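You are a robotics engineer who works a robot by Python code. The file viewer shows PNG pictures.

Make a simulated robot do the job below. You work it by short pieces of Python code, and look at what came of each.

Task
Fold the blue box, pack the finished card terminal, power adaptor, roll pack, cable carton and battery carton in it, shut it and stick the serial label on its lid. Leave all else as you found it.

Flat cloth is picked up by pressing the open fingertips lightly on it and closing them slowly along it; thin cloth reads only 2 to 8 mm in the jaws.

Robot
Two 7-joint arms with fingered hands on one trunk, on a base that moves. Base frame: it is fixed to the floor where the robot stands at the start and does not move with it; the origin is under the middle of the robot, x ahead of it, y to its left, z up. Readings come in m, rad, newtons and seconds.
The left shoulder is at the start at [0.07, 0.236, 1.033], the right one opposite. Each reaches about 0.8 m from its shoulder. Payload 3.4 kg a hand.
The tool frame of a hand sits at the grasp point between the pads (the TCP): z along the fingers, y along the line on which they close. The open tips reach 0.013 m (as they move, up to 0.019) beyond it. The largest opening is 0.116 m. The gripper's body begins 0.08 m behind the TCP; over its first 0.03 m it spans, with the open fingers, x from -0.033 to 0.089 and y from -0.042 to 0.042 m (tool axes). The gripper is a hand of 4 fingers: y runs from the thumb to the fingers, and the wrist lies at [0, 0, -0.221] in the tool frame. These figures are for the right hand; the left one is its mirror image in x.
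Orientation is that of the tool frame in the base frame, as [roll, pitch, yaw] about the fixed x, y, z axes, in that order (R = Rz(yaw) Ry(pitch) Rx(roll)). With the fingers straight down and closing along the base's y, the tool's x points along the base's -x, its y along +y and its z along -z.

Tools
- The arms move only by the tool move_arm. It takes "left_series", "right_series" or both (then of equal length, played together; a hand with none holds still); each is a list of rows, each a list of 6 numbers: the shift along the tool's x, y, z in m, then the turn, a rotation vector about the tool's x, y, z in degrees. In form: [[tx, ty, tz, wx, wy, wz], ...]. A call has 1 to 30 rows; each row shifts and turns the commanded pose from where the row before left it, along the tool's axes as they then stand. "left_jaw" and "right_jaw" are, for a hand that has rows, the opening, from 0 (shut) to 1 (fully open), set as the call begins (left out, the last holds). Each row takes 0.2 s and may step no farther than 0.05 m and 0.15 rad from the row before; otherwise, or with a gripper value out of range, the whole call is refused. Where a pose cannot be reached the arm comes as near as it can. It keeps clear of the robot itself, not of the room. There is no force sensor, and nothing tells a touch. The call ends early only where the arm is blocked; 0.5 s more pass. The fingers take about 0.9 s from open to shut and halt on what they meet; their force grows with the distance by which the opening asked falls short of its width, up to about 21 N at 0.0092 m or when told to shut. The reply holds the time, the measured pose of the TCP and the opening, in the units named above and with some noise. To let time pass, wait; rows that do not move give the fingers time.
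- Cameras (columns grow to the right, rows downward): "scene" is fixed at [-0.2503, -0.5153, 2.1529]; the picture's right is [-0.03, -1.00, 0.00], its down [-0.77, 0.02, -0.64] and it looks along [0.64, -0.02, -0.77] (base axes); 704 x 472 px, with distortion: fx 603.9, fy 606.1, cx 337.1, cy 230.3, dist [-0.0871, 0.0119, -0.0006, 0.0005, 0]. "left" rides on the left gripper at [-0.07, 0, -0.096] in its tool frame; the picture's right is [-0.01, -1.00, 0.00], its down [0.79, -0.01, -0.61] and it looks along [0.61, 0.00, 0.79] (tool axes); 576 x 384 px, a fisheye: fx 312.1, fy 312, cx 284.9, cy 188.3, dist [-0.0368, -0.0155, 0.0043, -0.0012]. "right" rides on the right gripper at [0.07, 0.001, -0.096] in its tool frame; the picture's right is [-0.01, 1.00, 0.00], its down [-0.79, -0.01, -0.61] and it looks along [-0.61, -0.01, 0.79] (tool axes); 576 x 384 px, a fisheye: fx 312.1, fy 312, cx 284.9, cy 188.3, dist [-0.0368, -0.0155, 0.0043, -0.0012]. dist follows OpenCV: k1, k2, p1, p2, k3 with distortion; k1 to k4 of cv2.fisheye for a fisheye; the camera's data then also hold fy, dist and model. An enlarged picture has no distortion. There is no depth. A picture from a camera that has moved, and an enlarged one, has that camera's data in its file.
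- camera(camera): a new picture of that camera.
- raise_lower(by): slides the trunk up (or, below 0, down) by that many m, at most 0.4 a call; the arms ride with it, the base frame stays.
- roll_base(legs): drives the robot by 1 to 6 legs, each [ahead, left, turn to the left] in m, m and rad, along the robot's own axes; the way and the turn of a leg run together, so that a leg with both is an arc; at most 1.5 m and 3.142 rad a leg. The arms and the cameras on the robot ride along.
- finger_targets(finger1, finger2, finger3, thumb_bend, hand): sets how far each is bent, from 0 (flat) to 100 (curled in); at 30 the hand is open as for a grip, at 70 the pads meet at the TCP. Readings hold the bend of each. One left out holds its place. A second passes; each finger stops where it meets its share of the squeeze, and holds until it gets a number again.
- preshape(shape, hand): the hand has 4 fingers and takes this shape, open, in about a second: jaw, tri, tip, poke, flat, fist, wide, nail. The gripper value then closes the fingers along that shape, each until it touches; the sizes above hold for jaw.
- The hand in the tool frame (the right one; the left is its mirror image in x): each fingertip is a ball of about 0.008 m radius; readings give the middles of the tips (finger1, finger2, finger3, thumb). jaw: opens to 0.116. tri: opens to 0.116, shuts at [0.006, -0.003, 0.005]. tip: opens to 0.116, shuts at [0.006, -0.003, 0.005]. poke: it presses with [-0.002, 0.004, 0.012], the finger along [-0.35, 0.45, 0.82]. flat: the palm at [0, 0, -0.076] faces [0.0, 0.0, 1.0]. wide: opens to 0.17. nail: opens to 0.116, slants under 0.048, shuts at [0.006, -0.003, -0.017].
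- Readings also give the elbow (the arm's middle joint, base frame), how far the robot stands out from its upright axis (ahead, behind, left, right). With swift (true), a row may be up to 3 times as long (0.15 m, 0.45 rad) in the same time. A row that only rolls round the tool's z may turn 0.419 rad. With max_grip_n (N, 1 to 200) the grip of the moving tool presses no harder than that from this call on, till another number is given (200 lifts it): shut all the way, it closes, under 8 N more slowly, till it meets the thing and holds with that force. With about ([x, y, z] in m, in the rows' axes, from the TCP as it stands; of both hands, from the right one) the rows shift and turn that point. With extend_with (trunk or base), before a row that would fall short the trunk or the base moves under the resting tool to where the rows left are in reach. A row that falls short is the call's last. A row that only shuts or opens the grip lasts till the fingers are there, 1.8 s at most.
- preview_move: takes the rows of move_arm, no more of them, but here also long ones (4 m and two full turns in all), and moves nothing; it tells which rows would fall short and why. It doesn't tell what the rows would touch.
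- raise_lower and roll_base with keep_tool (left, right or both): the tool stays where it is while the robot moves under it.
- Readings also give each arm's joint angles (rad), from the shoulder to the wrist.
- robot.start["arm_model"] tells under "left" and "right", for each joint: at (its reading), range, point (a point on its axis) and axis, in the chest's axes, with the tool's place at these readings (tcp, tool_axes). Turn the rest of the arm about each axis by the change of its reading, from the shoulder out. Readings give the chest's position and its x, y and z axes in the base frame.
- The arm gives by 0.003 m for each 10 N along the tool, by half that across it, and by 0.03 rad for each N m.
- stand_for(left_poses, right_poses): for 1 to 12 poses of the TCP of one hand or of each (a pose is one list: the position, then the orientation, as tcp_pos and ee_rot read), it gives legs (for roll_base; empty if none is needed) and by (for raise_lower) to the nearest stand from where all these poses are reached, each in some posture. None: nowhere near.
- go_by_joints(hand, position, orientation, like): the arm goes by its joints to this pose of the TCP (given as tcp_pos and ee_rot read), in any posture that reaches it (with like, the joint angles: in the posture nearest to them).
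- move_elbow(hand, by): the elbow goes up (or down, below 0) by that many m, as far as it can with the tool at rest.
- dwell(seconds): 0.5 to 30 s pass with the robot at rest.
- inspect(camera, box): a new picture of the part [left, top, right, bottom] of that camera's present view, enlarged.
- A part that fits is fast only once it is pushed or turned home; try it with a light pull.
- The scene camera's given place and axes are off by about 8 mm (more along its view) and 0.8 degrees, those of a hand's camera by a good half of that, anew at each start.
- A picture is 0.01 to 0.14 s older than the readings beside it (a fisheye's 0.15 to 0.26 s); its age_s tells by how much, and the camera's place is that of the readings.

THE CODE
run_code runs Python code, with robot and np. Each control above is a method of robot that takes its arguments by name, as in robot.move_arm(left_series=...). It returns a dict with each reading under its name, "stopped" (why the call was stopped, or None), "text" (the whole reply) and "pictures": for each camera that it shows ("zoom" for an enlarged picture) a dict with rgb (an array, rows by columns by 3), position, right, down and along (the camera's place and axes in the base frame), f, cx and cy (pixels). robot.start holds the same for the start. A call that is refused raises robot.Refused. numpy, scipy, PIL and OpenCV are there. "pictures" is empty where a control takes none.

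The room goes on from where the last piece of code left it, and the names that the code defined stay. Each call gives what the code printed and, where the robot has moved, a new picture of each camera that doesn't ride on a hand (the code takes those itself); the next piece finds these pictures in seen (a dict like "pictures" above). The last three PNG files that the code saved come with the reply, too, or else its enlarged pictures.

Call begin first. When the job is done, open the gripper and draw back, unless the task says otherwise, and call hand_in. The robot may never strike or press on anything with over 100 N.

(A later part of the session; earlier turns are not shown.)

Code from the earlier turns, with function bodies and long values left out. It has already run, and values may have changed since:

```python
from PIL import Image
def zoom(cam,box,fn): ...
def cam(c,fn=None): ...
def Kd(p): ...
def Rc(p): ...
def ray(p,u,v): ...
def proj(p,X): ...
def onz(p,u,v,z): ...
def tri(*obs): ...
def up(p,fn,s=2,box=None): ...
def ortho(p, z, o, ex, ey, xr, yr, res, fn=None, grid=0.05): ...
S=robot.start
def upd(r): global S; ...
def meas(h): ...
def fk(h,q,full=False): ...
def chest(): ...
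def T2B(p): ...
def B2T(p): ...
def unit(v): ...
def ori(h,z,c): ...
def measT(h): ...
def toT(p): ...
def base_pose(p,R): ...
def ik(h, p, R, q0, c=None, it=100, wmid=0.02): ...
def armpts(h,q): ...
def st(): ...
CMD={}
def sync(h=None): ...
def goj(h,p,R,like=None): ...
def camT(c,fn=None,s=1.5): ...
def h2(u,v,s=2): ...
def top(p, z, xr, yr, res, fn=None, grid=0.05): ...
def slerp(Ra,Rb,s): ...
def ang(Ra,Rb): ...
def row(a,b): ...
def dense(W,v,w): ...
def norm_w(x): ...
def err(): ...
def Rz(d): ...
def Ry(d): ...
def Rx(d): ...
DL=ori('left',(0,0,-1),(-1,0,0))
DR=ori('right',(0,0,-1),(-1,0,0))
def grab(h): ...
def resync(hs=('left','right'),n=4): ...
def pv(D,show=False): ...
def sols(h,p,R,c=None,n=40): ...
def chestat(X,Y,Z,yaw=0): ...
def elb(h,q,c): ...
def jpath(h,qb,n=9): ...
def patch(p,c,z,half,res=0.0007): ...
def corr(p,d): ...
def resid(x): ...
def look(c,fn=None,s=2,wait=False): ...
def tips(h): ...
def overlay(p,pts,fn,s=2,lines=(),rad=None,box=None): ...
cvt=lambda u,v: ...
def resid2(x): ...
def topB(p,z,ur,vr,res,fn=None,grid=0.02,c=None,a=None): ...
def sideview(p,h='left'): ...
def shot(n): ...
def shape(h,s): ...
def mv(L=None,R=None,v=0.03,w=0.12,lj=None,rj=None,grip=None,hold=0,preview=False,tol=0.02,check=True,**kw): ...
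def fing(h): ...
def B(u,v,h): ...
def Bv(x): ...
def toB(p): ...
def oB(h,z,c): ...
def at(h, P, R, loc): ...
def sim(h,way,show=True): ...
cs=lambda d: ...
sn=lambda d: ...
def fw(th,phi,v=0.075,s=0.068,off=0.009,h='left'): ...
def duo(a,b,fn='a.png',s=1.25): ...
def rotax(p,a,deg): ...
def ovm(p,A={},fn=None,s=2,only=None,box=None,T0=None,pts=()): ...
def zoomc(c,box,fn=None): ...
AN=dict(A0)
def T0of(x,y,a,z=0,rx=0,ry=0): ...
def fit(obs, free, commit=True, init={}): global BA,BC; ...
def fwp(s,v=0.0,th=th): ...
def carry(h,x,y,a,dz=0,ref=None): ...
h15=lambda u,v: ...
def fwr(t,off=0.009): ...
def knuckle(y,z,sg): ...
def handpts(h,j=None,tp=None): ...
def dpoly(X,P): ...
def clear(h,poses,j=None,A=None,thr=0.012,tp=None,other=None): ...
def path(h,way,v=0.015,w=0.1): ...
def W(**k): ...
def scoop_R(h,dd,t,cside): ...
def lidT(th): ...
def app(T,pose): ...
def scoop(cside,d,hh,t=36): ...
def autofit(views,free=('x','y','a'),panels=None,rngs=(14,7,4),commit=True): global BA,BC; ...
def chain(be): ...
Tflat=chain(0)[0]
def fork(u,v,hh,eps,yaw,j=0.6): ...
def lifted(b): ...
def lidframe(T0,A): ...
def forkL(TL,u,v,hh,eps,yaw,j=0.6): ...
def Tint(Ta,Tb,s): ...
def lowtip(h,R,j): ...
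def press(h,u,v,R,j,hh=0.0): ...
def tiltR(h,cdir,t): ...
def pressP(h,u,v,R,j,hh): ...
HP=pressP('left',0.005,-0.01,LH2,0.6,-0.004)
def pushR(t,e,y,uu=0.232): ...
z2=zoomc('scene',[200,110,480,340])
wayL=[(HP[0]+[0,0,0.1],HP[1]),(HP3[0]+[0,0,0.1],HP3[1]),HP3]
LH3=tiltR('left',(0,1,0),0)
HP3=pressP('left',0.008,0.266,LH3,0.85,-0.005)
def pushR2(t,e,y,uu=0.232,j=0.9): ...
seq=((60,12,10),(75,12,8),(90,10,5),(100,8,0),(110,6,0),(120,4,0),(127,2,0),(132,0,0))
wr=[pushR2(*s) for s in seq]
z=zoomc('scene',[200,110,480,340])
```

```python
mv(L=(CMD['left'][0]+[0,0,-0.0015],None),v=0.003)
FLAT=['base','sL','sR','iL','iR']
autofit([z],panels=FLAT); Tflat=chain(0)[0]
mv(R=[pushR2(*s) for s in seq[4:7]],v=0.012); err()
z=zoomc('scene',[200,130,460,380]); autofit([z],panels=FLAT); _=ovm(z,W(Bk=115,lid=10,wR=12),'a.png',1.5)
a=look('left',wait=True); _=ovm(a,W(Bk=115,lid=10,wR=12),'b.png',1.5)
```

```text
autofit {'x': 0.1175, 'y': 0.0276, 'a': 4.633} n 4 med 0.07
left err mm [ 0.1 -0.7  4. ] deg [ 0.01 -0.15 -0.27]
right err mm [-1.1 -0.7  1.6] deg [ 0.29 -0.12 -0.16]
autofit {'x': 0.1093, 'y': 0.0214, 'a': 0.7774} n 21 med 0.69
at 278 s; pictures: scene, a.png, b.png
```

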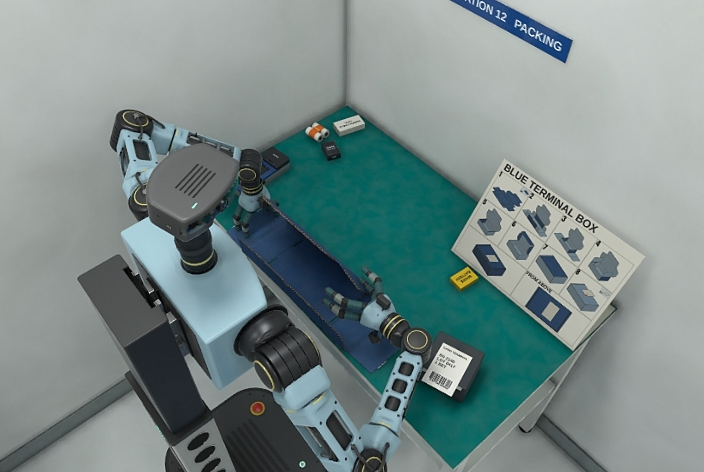

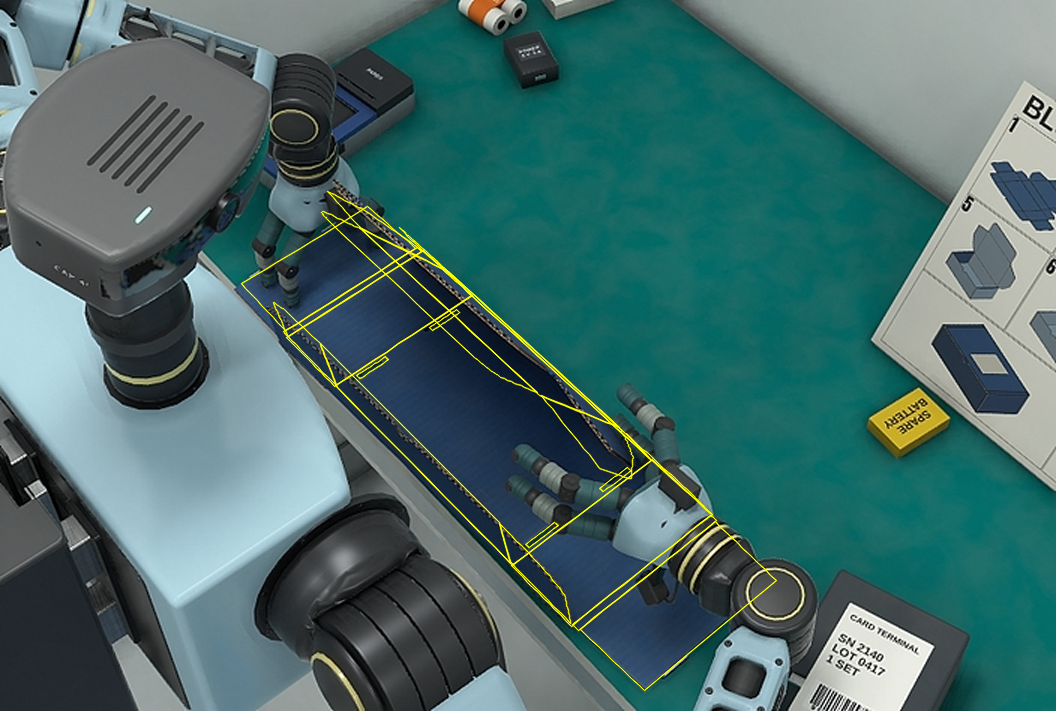

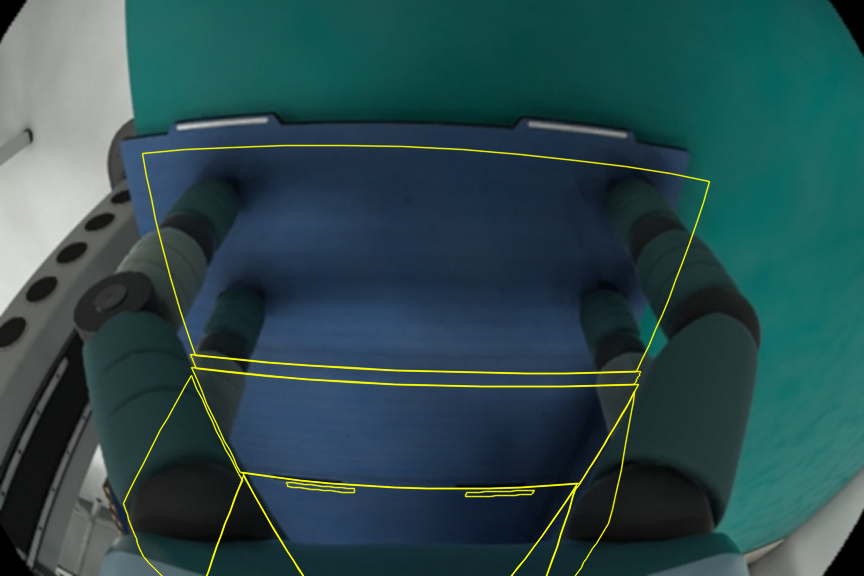

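```python
fit([(a,h15(122,140),'iL',1),(a,h15(688,150),'iL',2),(z,h15(645,691),'iR',1),(z,h15(775,581),'iR',2)],['x','y','a'])
z3=zoomc('scene',[260,190,390,320]); _=ovm(z3,W(Bk=112,lid=10,wR=12),'a.png',1.5,only=['tuck','lid','Bk','eBL','eBR'])
b=look('right'); _=ovm(b,W(Bk=112,lid=10,wR=12),'b.png',1.5)
```

```text
{'x': 0.1051, 'y': 0.0268, 'a': 1.7096} res [-3.6  1.4  2.5  3.2 -2.7 -3.2 -2.7 -4.3]
at 278 s; pictures: a.png, b.png
```

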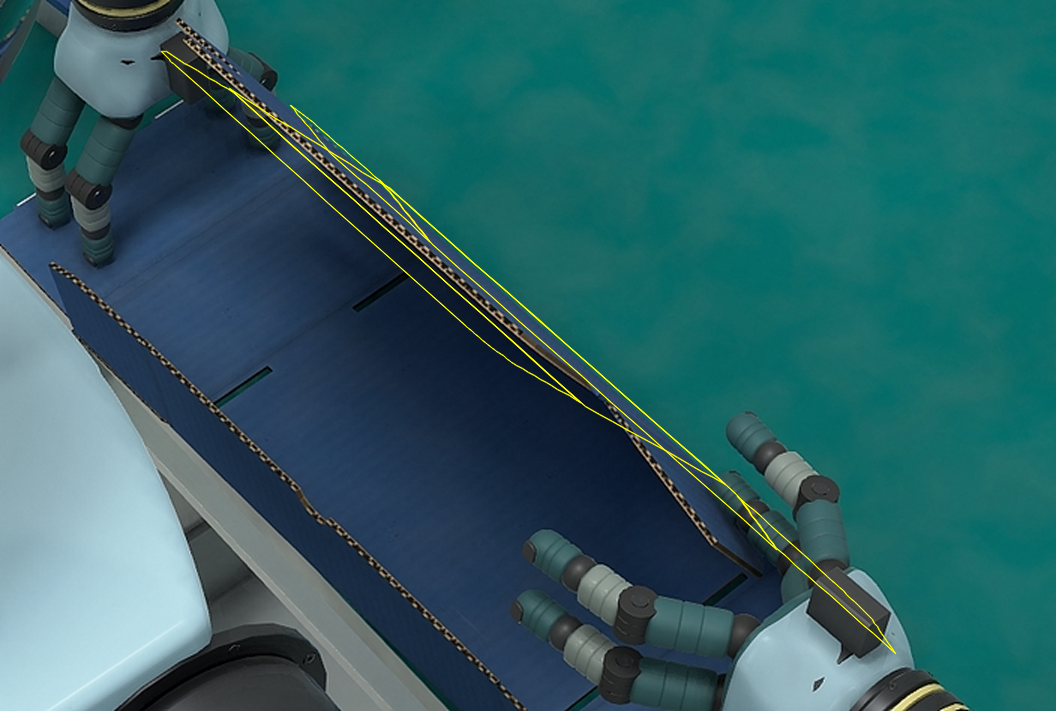

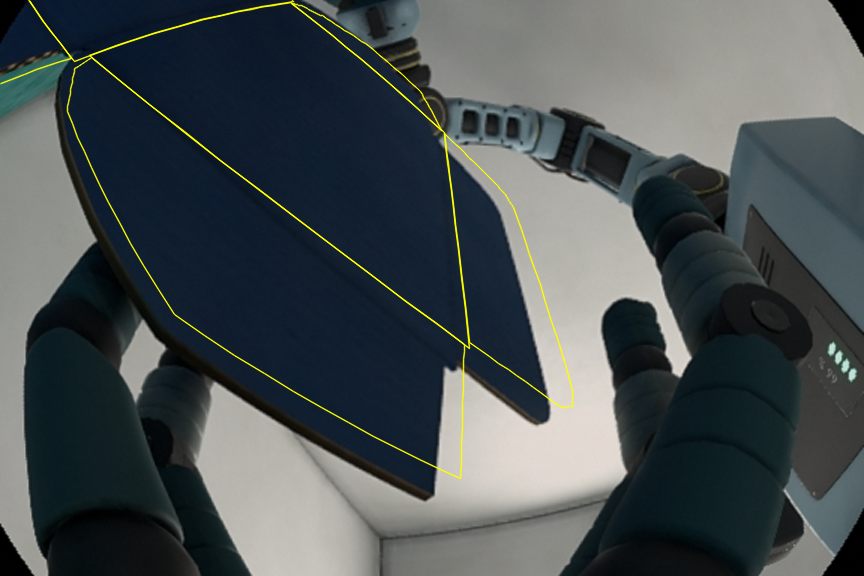

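```python
d=fit([(b,h15(72,61),'wR',0),(b,h15(445,367),'wR',5),(b,h15(430,497),'wR',4),(b,h15(441,140),'lid',2),(z3,h15(180,21),'wL',4),(z3,h15(712,545),'wR',4)],['Bk','lid','wR'],commit=False,init=dict(Bk=110,lid=10,wR=10))
Tflat=chain(0)[0]
tb=toB(tips('right')[3]); ta=np.degrees(np.arctan2(tb[2],tb[0]-0.086))+5.5; print(tb,ta)
dn=122-d['Bk']
wr=[pushR2(ta+dn*s,4,0) for s in(0.33,0.66,1)]
clear('right',wr,j=0.9,A=[W(Bk=d['Bk']+dn*s,lid=10,wR=12) for s in(.33,.66,1)],thr=0.02)
mv(R=wr,v=0.008); err()
b1=look('right',wait=True); _=ovm(b1,W(Bk=122,lid=10,wR=12),'b.png',1.5)
mv(R=[pushR2(t,4,0) for t in(125,115,105,95,85,78)],v=0.012)
z=zoomc('scene',[200,110,480,380]); autofit([z],panels=FLAT); _=ovm(z,W(Bk=86,lid=0,wR=0),'a.png',1.5)
```

```text
{'Bk': 108.7244, 'lid': 11.9699, 'wR': 11.7745} res [ 7.9  4.2  0.2 -8.7  0.8 -4.4 -3.7 -1.3 -4.1 -7.   0.4 -7.8]
[ 0.0276 -0.1471  0.1258] 120.41710544205186
right near: {'lid': (0.0172, 'tip3', 2), 'wR': (-0.0081, 'tip3', 0)}
left err mm [ 0.1 -0.7  4. ] deg [ 0.07 -0.14 -0.27]
right err mm [-0.  -2.2  1.1] deg [ 0.34 -0.01 -0.4 ]
autofit {'x': 0.1062, 'y': 0.0217, 'a': 1.6041} n 28 med 0.73
at 284 s; pictures: scene, b.png, a.png
```

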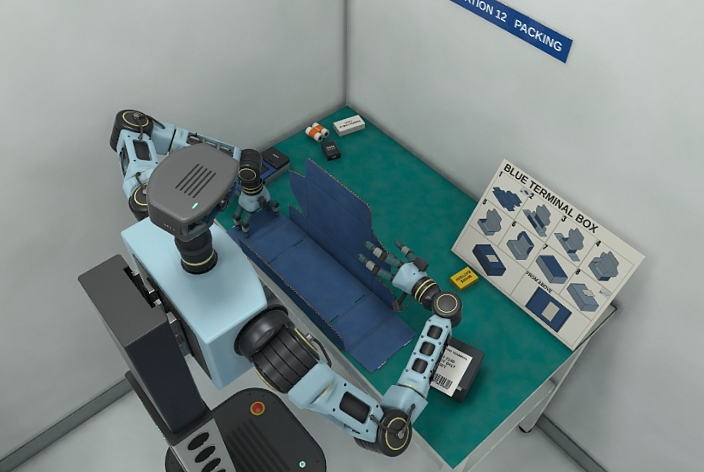

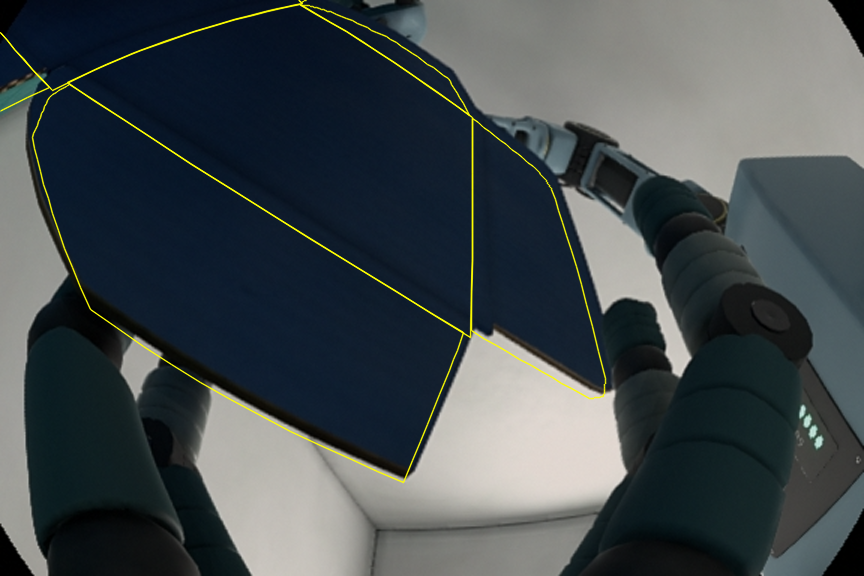

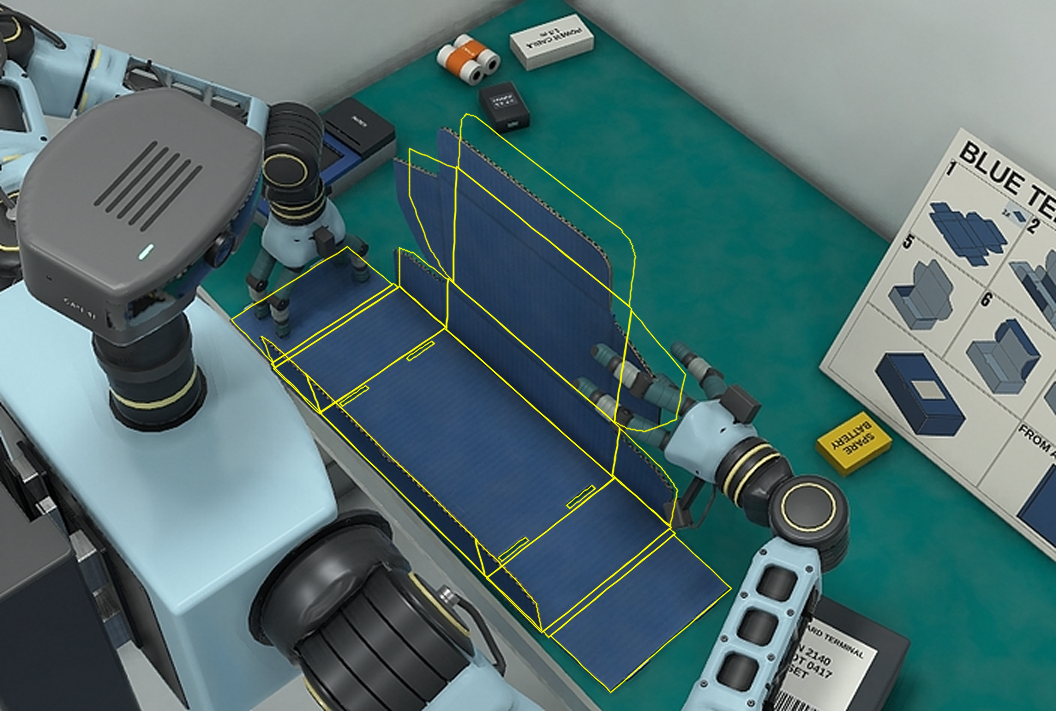

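```python
mv(R=[(CMD['right'][0]+Bv([0,-0.075,0.02]),None),((0.12,-0.27,1.03),tiltR('right',(-1,0,0),0))],L=(CMD['left'][0]+[0,0,0.13],None),v=0.02)
r=upd(robot.roll_base(legs=[[-0.06,0,0]])); sync()
mv(L=((0.03,0.22,1.0),DL),R=((0.03,-0.2,1.0),DR)); st()
def ft(h,f1=None,f2=None,f3=None,t=None):
    k={n:float(v) for n,v in(('finger1',f1),('finger2',f2),('finger3',f3),('thumb_bend',t)) if v is not None}
    return upd(robot.finger_targets(hand=h,**k))
a=look('left',wait=True); b=look('right')
ft('left',100,35,100,100); print(S['left_bend'],S['left_fingertips'])
AN.update(Bk=88,lid=4,wR=8)
i1=ovm(a,AN,None,1.5); i2=ovm(b,AN,None,1.5); Image.fromarray(np.vstack([i1,i2])).save('a.png')
a3=look('left','b.png',1,wait=True)
```

```text
WARN left elbow [-0.1538  0.4551  1.199 ]
left p [0.0323 0.22   0.9986] z [-0.007 -0.002 -1.   ] c [-1.     0.001  0.007] gap 0.1002 jaw q [ 1.89  1.36 -1.81  2.3   1.67 -1.59 -0.64] elb [-0.18  0.45  1.22]
right p [ 0.0322 -0.2005  0.9983] z [-0.003  0.001 -1.   ] c [-1.     0.     0.003] gap 0.1058 jaw q [ 1.29  0.87 -1.19  2.25  1.53 -1.81 -0.24] elb [-0.07 -0.48  1.15]
chest [-0.3244 -0.0505  1.1947] t 294.2
[63.0, 35.0, 66.0, 99.0] [[-0.0186, 0.0175, 0.004], [0.0195, 0.0592, 0.0046], [0.019, -0.0153, 0.0027], [-0.0188, 0.0121, -0.0134]]
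at 297 s; pictures: scene, a.png, b.png
```

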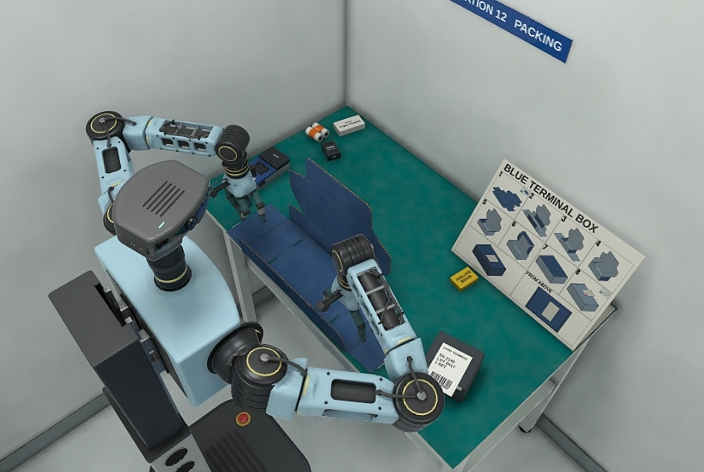

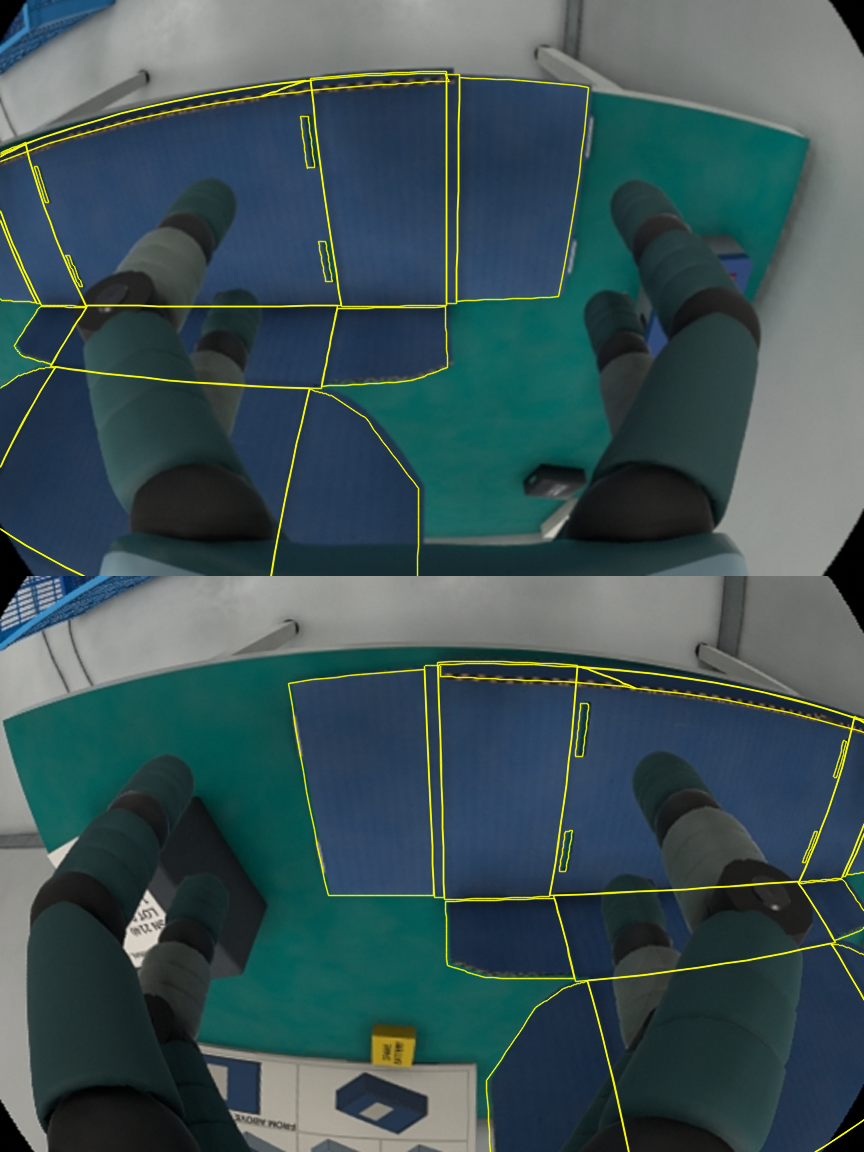

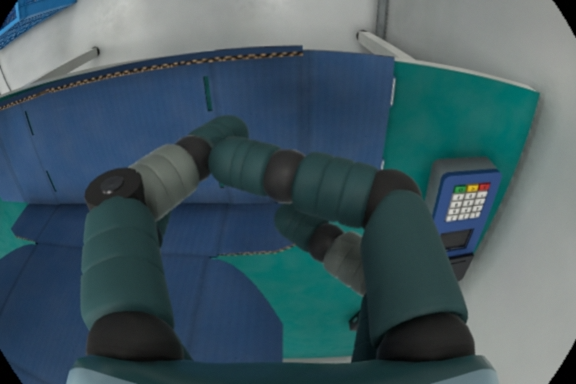

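```python
autofit([a,b],panels=FLAT); 
shape('left','jaw'); shape('left','poke'); print(S['left_fingertips'])
POKE=np.array(S['left_fingertips'])*[-1,1,1]
def T0now(): return chain(0)[0]
def earT(e,th):
    s=1 if e[2]=='L' else -1
    TW=T0now()@(rotax((-.086,0,0),(0,1,0),AN['F']) if e[1]=='F' else rotax((.086,0,0),(0,-1,0),AN['Bk']))
    return TW@rotax((0,s*.13,0),(s,0,0),th)
def earP(e,th,r=0.064,off=0.0095,hh=0.046,inc=35,dz=0):
    s=1 if e[2]=='L' else -1; f=-1 if e[1]=='F' else 1; h='left' if s>0 else 'right'
    P=(earT(e,th)@np.array([f*(0.086+hh),s*(0.13+r),-off,1]))[:3]+[0,0,dz]
    yaw=20-35*np.clip((th-30)/95,0,1)   # + : pointing the way the ear starts to move
    R=oB(h,np.array([-f*sn(yaw)*cs(inc),-s*cs(yaw)*cs(inc),-sn(inc)]),(-1,0,0))
    return at(h,P,R,POKE[3])
for e in('eBL','eFL','eBR','eFR'):
    h='left' if e[2]=='L' else 'right'; ths=list(range(0,126,12))+[125]
    way=[earP(e,t) for t in ths]; pre=earP(e,0,r=0.11,off=0.02)
    print(e); sim(h,[pre]+way[:1]); sim(h,[pre]+way); A2=[W(**{e:t,**({('eB'+e[2]):90} if e[1]=='F' else {})}) for t in ths]; clear(h,way,tp=POKE,A=A2,thr=0.012)
```

```text
autofit {'x': 0.1055, 'y': 0.0242, 'a': 1.6277} n 47 med 0.6
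[[-0.0196, 0.0122, -0.0177], [0.0193, 0.0106, -0.0192], [0.0189, -0.0125, -0.0169], [-0.0026, 0.0022, 0.0071]]
eBL
left q [ 1.07  0.57 -0.95  0.44  1.92 -1.82 -1.88] err 0.0335 elb [-0.03  0.31  1.09] wrist [0.25 0.4  1.01] maxY 0.449
left q [ 0.26  1.08 -0.59  1.79  1.93 -0.86 -1.37] err 0.0335 elb [-0.19  0.42  1.06] wrist [0.08 0.31 1.  ] maxY 0.449
left near: {'eBL': (-0.0026, 'tip0', 0), 'wL': (0.0051, 'knu1', 4)}
eFL
left q [ 1.54  1.84 -2.25  2.09  2.49 -0.66 -2.  ] err 0.0001 elb [-0.3   0.46  1.18] wrist [-0.07  0.39  1.  ] maxY 0.462
left q [ 1.09  1.17 -1.56  1.66  2.4  -1.09 -1.6 ] err 0.0001 elb [-0.14  0.43  1.13] wrist [0.11 0.31 1.01] maxY 0.462
left near: {'eFL': (-0.0004, 'tip1', 1), 'eBL': (0.0034, 'tip2', 10)}
eBR
right q [ 1.25  0.06 -0.88  0.04  1.73 -1.74 -1.97] err 0.0523 elb [ 0.01 -0.28  1.13] wrist [ 0.29 -0.31  1.02] maxY -0.225
right q [ 2.26 -0.39 -1.38  0.04  1.54 -1.88 -2.99] err 0.924 elb [-0.07 -0.16  1.35] wrist [ 0.15 -0.05  1.53] maxY -0.052
right near: {'eBR': (-0.0026, 'tip0', 0), 'wR': (0.0021, 'knu1', 4)}
eFR
right q [ 0.68  1.45 -1.43  2.27  1.97 -0.28 -1.36] err 0.0001 elb [-0.22 -0.55  1.15] wrist [-0.05 -0.35  1.  ] maxY -0.226
right q [ 0.82  0.77 -1.19  1.66  1.98 -1.07 -1.21] err 0.0001 elb [-0.09 -0.46  1.06] wrist [ 0.13 -0.26  1.01] maxY -0.226
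right near: {'eFR': (-0.0004, 'tip1', 1), 'eBR': (0.0034, 'tip2', 10)}
at 299 s; pictures: scene
```

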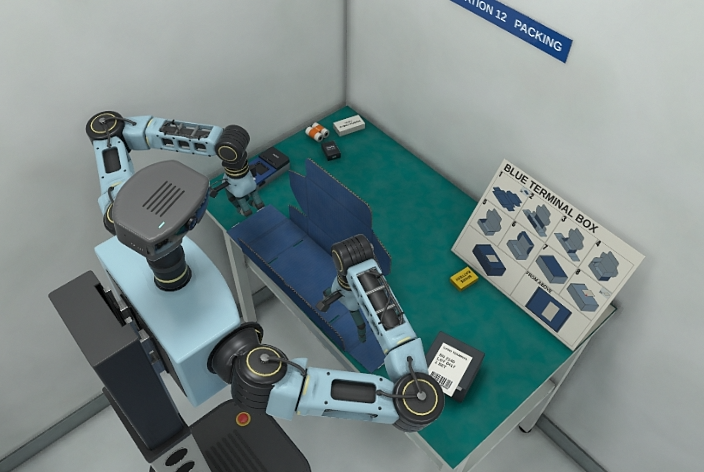

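```python
mv(L=((0.0,0.22,1.02),DL),R=((0.0,-0.12,1.02),DR))
r=upd(robot.roll_base(legs=[[0.06,0,0]])); sync()
def holdbase(h,v,u=0.0,j=0.8,dz=-0.004):
    R=oB(h,(0,0,-1),(-1,0,0)); P=pressP(h,u,v,R,j,dz); return P
HR=holdbase('right',-0.045); clear('right',[HR],j=0.8,thr=0.02)
def earP(e,th,r=0.066,off=0.0095,hh=0.046,inc=35,dz=0):
    s=1 if e[2]=='L' else -1; f=-1 if e[1]=='F' else 1; h='left' if s>0 else 'right'
    P=(earT(e,th)@np.array([f*(0.086+hh),s*(0.13+r),-off,1]))[:3]+[0,0,dz]
    yaw=12-27*np.clip((th-30)/95,0,1)
    R=oB(h,np.array([-f*sn(yaw)*cs(inc),-s*cs(yaw)*cs(inc),-sn(inc)]),(-1,0,0))
    return at(h,P,R,POKE[3])
e='eBL'; wayin=[earP(e,45,r=0.13,off=0.02,dz=0.06),earP(e,0,r=0.11,off=0.022),earP(e,0,off=0.02)]
clear('left',path('left',wayin),tp=POKE,thr=0.015); print(mv(L=wayin+[earP(e,t) for t in range(0,126,12)],preview=True))
mv(R=[(HR[0]+[0,0,0.13],HR[1]),(HR[0]+[0,0,0.015],HR[1])],rj=0.8); mv(R=HR,v=0.005); err()
```

```text
right near: {'table': (-0.0015, 'tip0', 0), 'base': (-0.0042, 'tip0', 0)}
left near: {'eBL': (-0.0001, 'tip0', 20)}
in reach
True
left err mm [-1.8  0.   0. ] deg [-0.   -0.11 -0.  ]
right err mm [-1.5 -0.4  2.3] deg [0.08 0.23 0.26]
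at 306 s; pictures: scene
```

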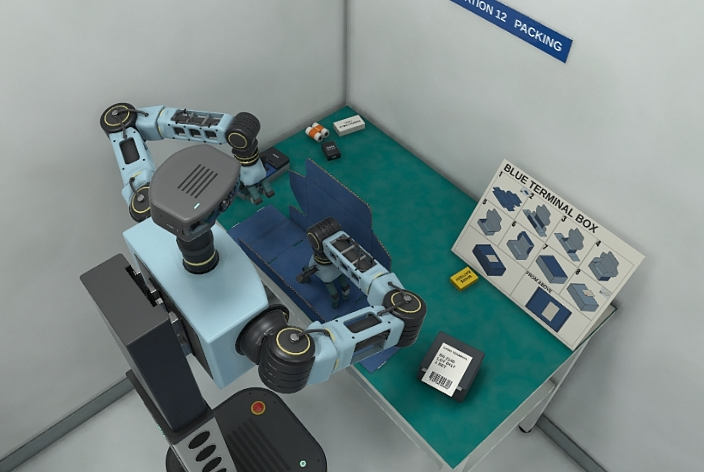

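```python
wayin=[earP(e,35,r=0.115,off=0.02,dz=0.05),earP(e,0,r=0.10,off=0.028),earP(e,0,off=0.024)]
clear('left',path('left',wayin),tp=POKE,thr=0.015)
mv(L=wayin,v=0.02); st()
a0=look('left',wait=True)
mv(L=[earP(e,t) for t in (0,15,30,45,60,75,90,100,110,116,122)],v=0.008); err()
a1=look('left',wait=True)
mv(L=[earP(e,t,off=0.012) for t in (110,95,80,65)]+[earP(e,65,r=0.1,off=0.03,dz=0.03)],v=0.012)
a2=look('left',wait=True)
i=[ovm(a0,AN,None,1),ovm(a1,W(eBL=122),None,1),ovm(a2,W(eBL=88),None,2)]
Image.fromarray(np.vstack([np.hstack(i[:2]),i[2]])).save('a.png')
```

```text
left near: {'eBL': (0.0031, 'tip0', 19)}
left p [0.2149 0.231  0.8728] z [-0.146 -0.806 -0.574] c [-0.989  0.11   0.098] gap 0.0002 poke q [ 1.19  1.   -1.62  1.05  2.54 -1.42 -1.87] elb [-0.03  0.39  1.13]
right p [ 0.1055 -0.0215  0.8352] z [-0.002 -0.003 -1.   ] c [-1.    -0.031  0.002] gap 0.0932 jaw q [ 1.24  0.22 -1.66  1.71  1.23 -1.46 -0.09] elb [ 0.06 -0.32  1.1 ]
chest [-0.2624 -0.0507  1.1923] t 310.5
left err mm [0.9 0.2 2.7] deg [-0.07 -0.1  -0.3 ]
right err mm [-1.3 -1.   1.8] deg [-0.04  0.11  0.14]
at 321 s; pictures: scene, a.png
```

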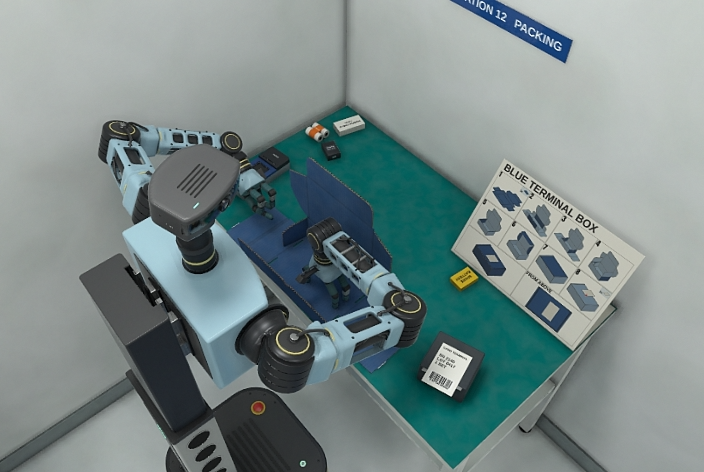

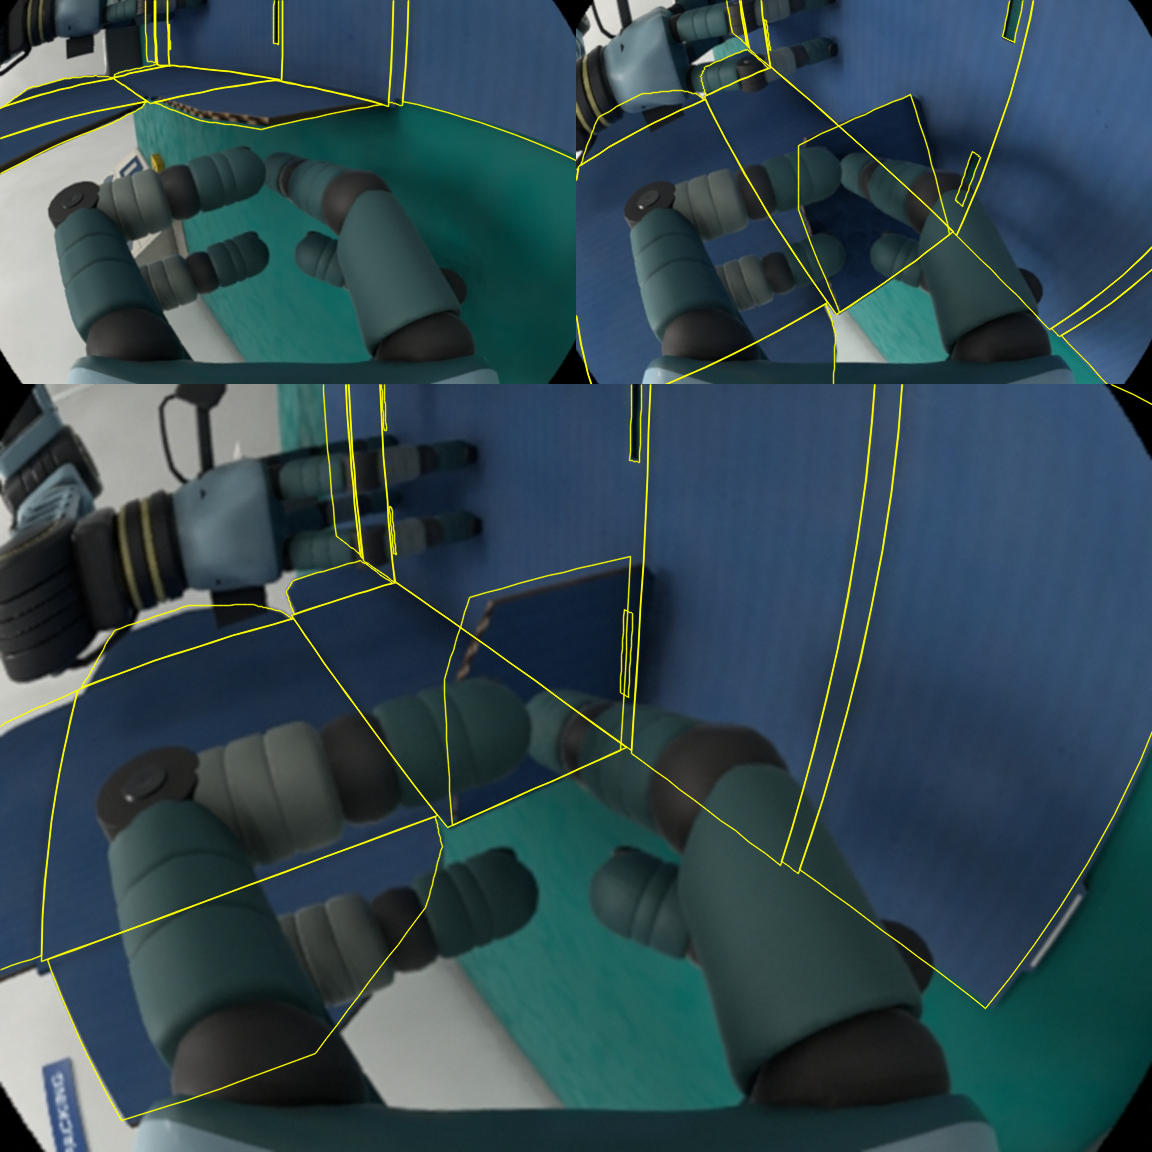

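```python
mv(L=[earP(e,75,off=0.014)]+[earP(e,t) for t in (85,100,110,120,126,131)],v=0.008)
mv(L=[earP(e,t,off=0.012) for t in (115,100,85,70)]+[earP(e,70,r=0.09,off=0.04,dz=0.03)],v=0.012)
a2=look('left',wait=True); i1=ovm(a2,W(eBL=91),None,1.5)
AN['eBL']=91
e='eFL'; wayin=[earP(e,30,r=0.12,off=0.02,dz=0.05),earP(e,0,r=0.11,off=0.028),earP(e,0,off=0.024)]
clear('left',path('left',wayin),tp=POKE,thr=0.015); ths=(0,15,30,45,60,75,90,100,110,120,126,131)
way=[earP(e,t,r=0.064) for t in ths]; clear('left',way,tp=POKE,A=[W(eFL=t) for t in ths],other=(*HR,0.8)); mv(L=wayin+way,preview=True); sim('left',wayin)
Image.fromarray(i1).save('a.png')
```

```text
WARN left elbow [-0.1556  0.4562  1.1716]
left near: {'eFL': (-0.0023, 'tip1', 15)}
left near: {'eFL': (-0.0003, 'tip1', 1), 'eBL': (0.0034, 'tip2', 9)}
in reach
left q [ 1.27  1.97 -2.09  2.18  2.51 -0.78 -2.12] err 0.0 elb [-0.28  0.45  1.2 ] wrist [-0.06  0.4   0.99] maxY 0.463
at 328 s; pictures: scene, a.png
```

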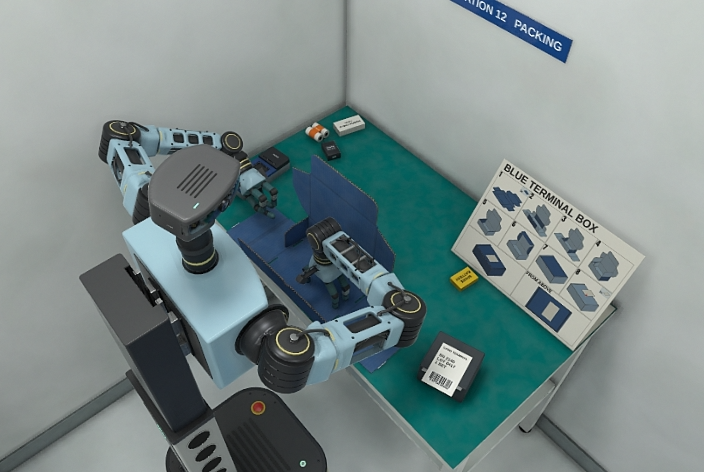

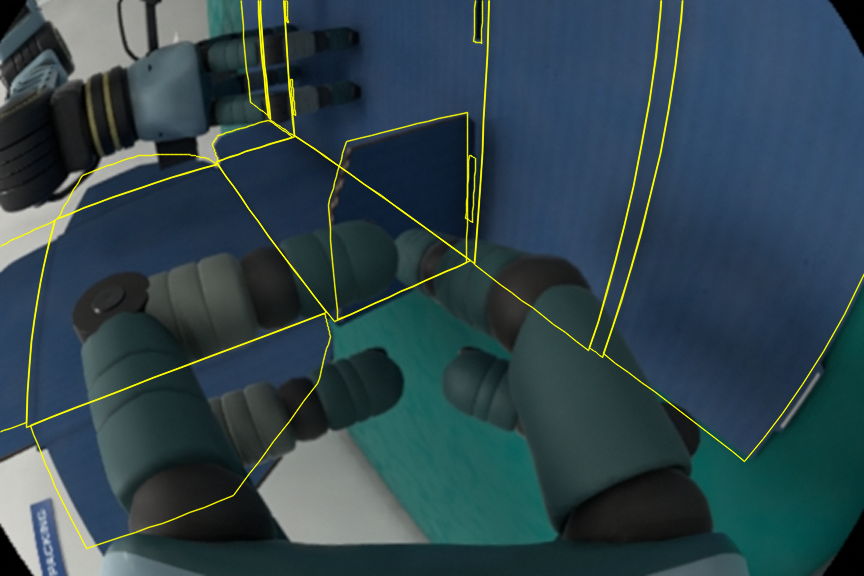

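```python
AN['lid']=-1
wayin=[earP(e,30,r=0.12,off=0.02,dz=0.06),earP(e,0,r=0.11,off=0.035,dz=0.05),earP(e,0,r=0.09,off=0.035),earP(e,0,r=0.064,off=0.024)]
clear('left',path('left',wayin),tp=POKE,thr=0.015)
mv(L=wayin,v=0.02); st()
mv(L=way,v=0.008); err()
mv(L=[earP(e,t,off=0.012,r=0.064) for t in (115,100,85,70)]+[earP(e,70,r=0.09,off=0.04,dz=0.04)],v=0.012)
a2=look('left',wait=True); _=ovm(a2,W(eFL=90),'a.png',1.5)
```

```text
left near: {'eFL': (-0.0031, 'tip1', 17)}
left p [-0.0155  0.2239  0.8672] z [ 0.193 -0.795 -0.575] c [-0.981 -0.163 -0.104] gap 0.0002 poke q [ 1.08  1.95 -1.95  2.18  2.62 -0.74 -2.22] elb [-0.26  0.45  1.22]
right p [ 0.1061 -0.0202  0.8351] z [ 0.002  0.003 -1.   ] c [-1.    -0.031 -0.002] gap 0.0906 jaw q [ 1.24  0.22 -1.66  1.71  1.23 -1.46 -0.09] elb [ 0.06 -0.32  1.1 ]
chest [-0.2645 -0.0492  1.1903] t 331.8
left err mm [-0.7  1.7  1.6] deg [-0.14 -0.14  0.07]
right err mm [-0.7  0.9  2.4] deg [ 0.04 -0.11  0.14]
WARN left elbow [-0.1955  0.4623  1.1874]
at 342 s; pictures: scene, a.png
```

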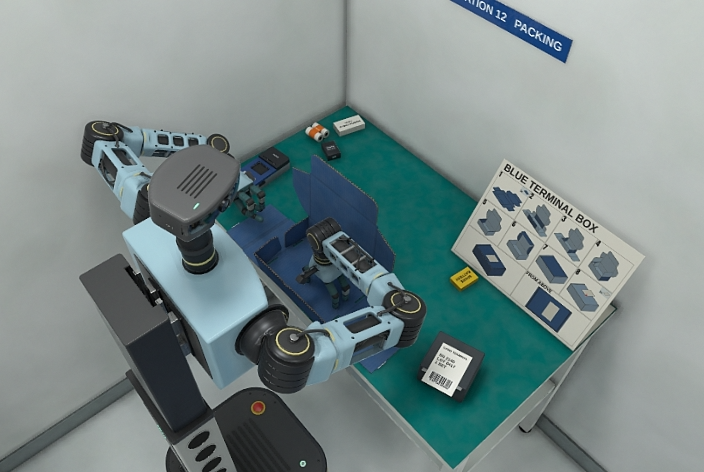

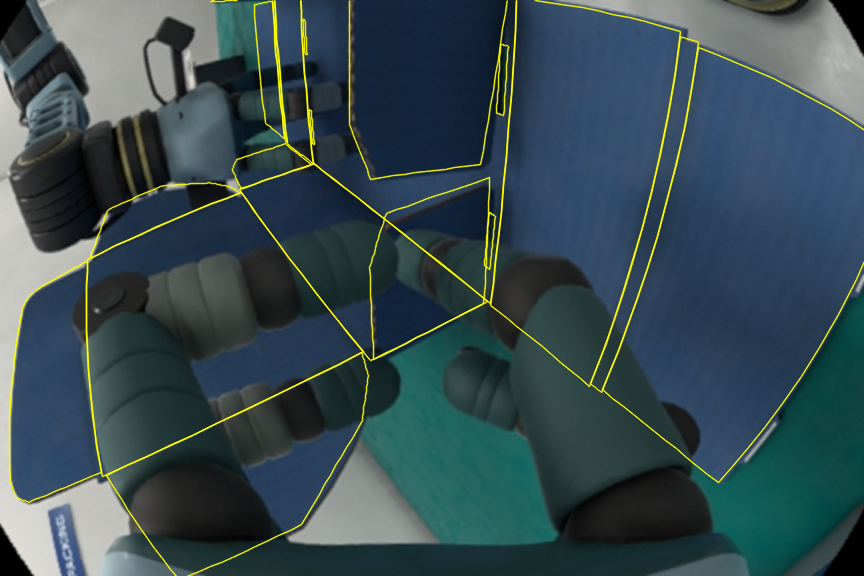

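```python
AN['eFL']=90
mv(L=((0.08,0.2,1.0),DL),R=(HR[0]+[0,0,0.13],HR[1]))
shape('left','jaw'); mv(R=((0.1,-0.22,1.0),DR),lj=0.8); shape('right','poke'); print(S['right_fingertips'])
HL=holdbase('left',0.02,j=0.8); clear('left',[HL],j=0.8,thr=0.025)
mv(L=[(HL[0]+[0,0,0.14],HL[1]),(HL[0]+[0,0,0.015],HL[1])]); mv(L=HL,v=0.005); err()
e='eBR'; wayin=[earP(e,35,r=0.115,off=0.02,dz=0.06),earP(e,0,r=0.10,off=0.03,dz=0.01),earP(e,0,off=0.024)]
ths=(0,15,30,45,60,75,90,100,110,120,127,133); way=[earP(e,t) for t in ths]
clear('right',path('right',wayin),tp=POKE,thr=0.015); clear('right',way,tp=POKE,A=[W(eBR=t) for t in ths],other=(*HL,0.8),thr=0.015); mv(R=wayin+way,preview=True); sim('right',wayin); sim('right',wayin+way)
```

```text
[[0.0185, 0.0123, -0.0186], [-0.0188, 0.0113, -0.0194], [-0.0191, -0.0121, -0.0199], [0.0028, 0.0039, 0.0066]]
left near: {'table': (-0.0015, 'tip0', 0), 'base': (-0.0042, 'tip0', 0), 'F': (0.0205, 'cam', 0)}
left err mm [-1.   0.1  0.4] deg [-0.21 -0.01 -0.17]
right err mm [-2.2 -0.5 -0.3] deg [0.15 0.17 0.34]
right near: {'eBR': (0.0031, 'tip0', 19), 'disp': (0.0115, 'body', 16)}
right near: {'eBR': (-0.0019, 'tip0', 0), 'wR': (0.0086, 'knu1', 3)}
in reach
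right q [ 0.9   0.7  -1.09  1.2   2.08 -1.34 -1.5 ] err 0.0 elb [-0.01 -0.44  1.06] wrist [ 0.27 -0.35  1.  ] maxY -0.243
right q [ 0.55  0.91 -1.06  2.03  1.42 -0.64 -0.79] err 0.0 elb [-0.09 -0.49  1.04] wrist [ 0.1  -0.25  1.  ] maxY -0.243
at 354 s; pictures: scene
```

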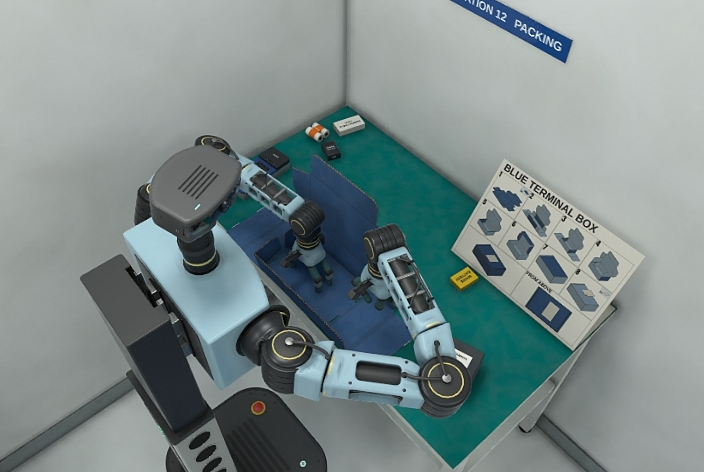

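```python
mv(R=wayin,v=0.02); mv(R=way,v=0.008); err()
mv(R=[earP(e,t,off=0.012) for t in (115,100,85,70)]+[earP(e,70,r=0.09,off=0.04,dz=0.04)],v=0.012)
b=look('right',wait=True); _=ovm(b,W(eBR=91),'a.png',1.5)
AN['eBR']=91
e='eFR'
wayin=[earP(e,35,r=0.115,off=0.02,dz=0.06),earP(e,0,r=0.11,off=0.04,dz=0.05),earP(e,0,r=0.09,off=0.04),earP(e,0,r=0.064,off=0.024)]
way=[earP(e,t,r=0.064) for t in ths]
clear('right',path('right',wayin),tp=POKE,thr=0.015); clear('right',way,tp=POKE,A=[W(eFR=t) for t in ths],other=(*HL,0.8),thr=0.015); mv(R=wayin+way,preview=True); sim('right',wayin)
```

```text
left err mm [-0.5  0.   1.4] deg [-0.21  0.11 -0.17]
right err mm [-1.6  0.7 -0.9] deg [ 0.08  0.09 -0.26]
right near: {'eFR': (-0.0031, 'tip1', 19)}
right near: {'eFR': (-0.0003, 'tip1', 1), 'eBR': (0.0034, 'tip2', 9)}
in reach
right q [ 0.69  1.58 -1.57  2.4   2.13 -0.31 -1.61] err 0.0001 elb [-0.18 -0.56  1.17] wrist [-0.04 -0.36  1.  ] maxY -0.359
at 368 s; pictures: scene, a.png
```

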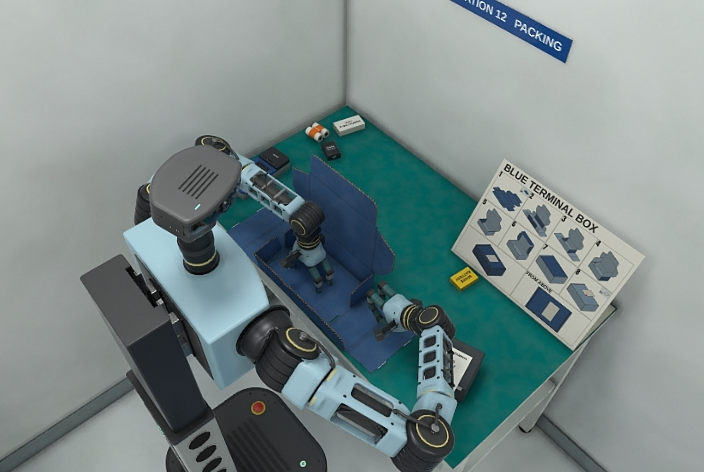

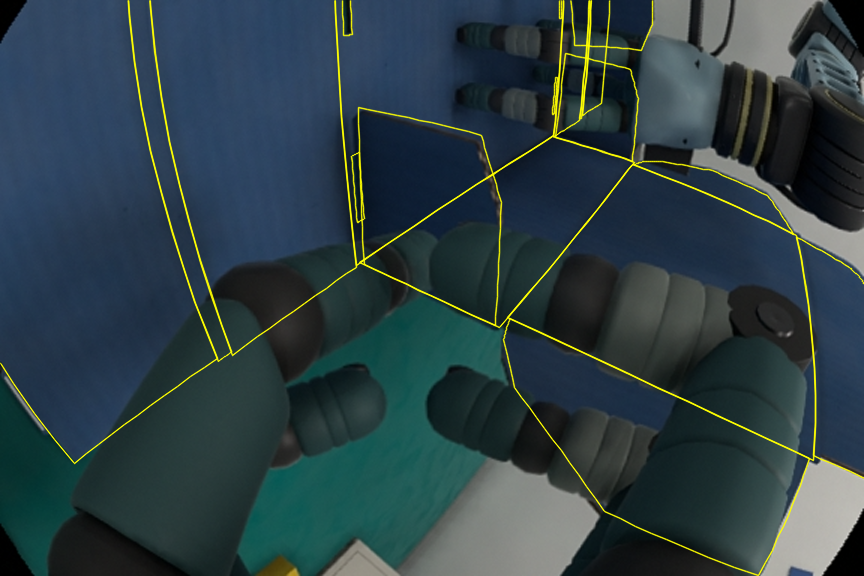

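```python
mv(R=wayin,v=0.02); mv(R=way,v=0.008); err()
mv(R=[earP(e,t,off=0.012,r=0.064) for t in (115,100,85,70)]+[earP(e,70,r=0.09,off=0.04,dz=0.04)],v=0.012)
AN['eFR']=91
mv(R=(B(-0.02,-0.17,0.17),DR),L=[(HL[0]+[0,0,0.14],HL[1])])
shape('right','jaw'); mv(L=(B(-0.02,0.13,0.17),DL),R=(B(-0.02,-0.13,0.17),DR),lj=1,rj=1)
a=look('left',wait=True); b=look('right')
_=ovm(a,AN,'a.png',2,box=(140,20,440,300)); _=ovm(b,AN,'b.png',2,box=(140,20,440,300))
za=zoomc('left',[200,60,380,270]); zb=zoomc('right',[200,60,380,270]); Image.fromarray(np.hstack([za['rgb'],zb['rgb']])).save('c.png')
```

```text
left err mm [-0.5  0.2  1.5] deg [ 0.04 -0.06 -0.17]
right err mm [-0.7  3.   0.1] deg [-0.13 -0.19 -0.06]
at 387 s; pictures: scene, a.png, b.png, c.png
```

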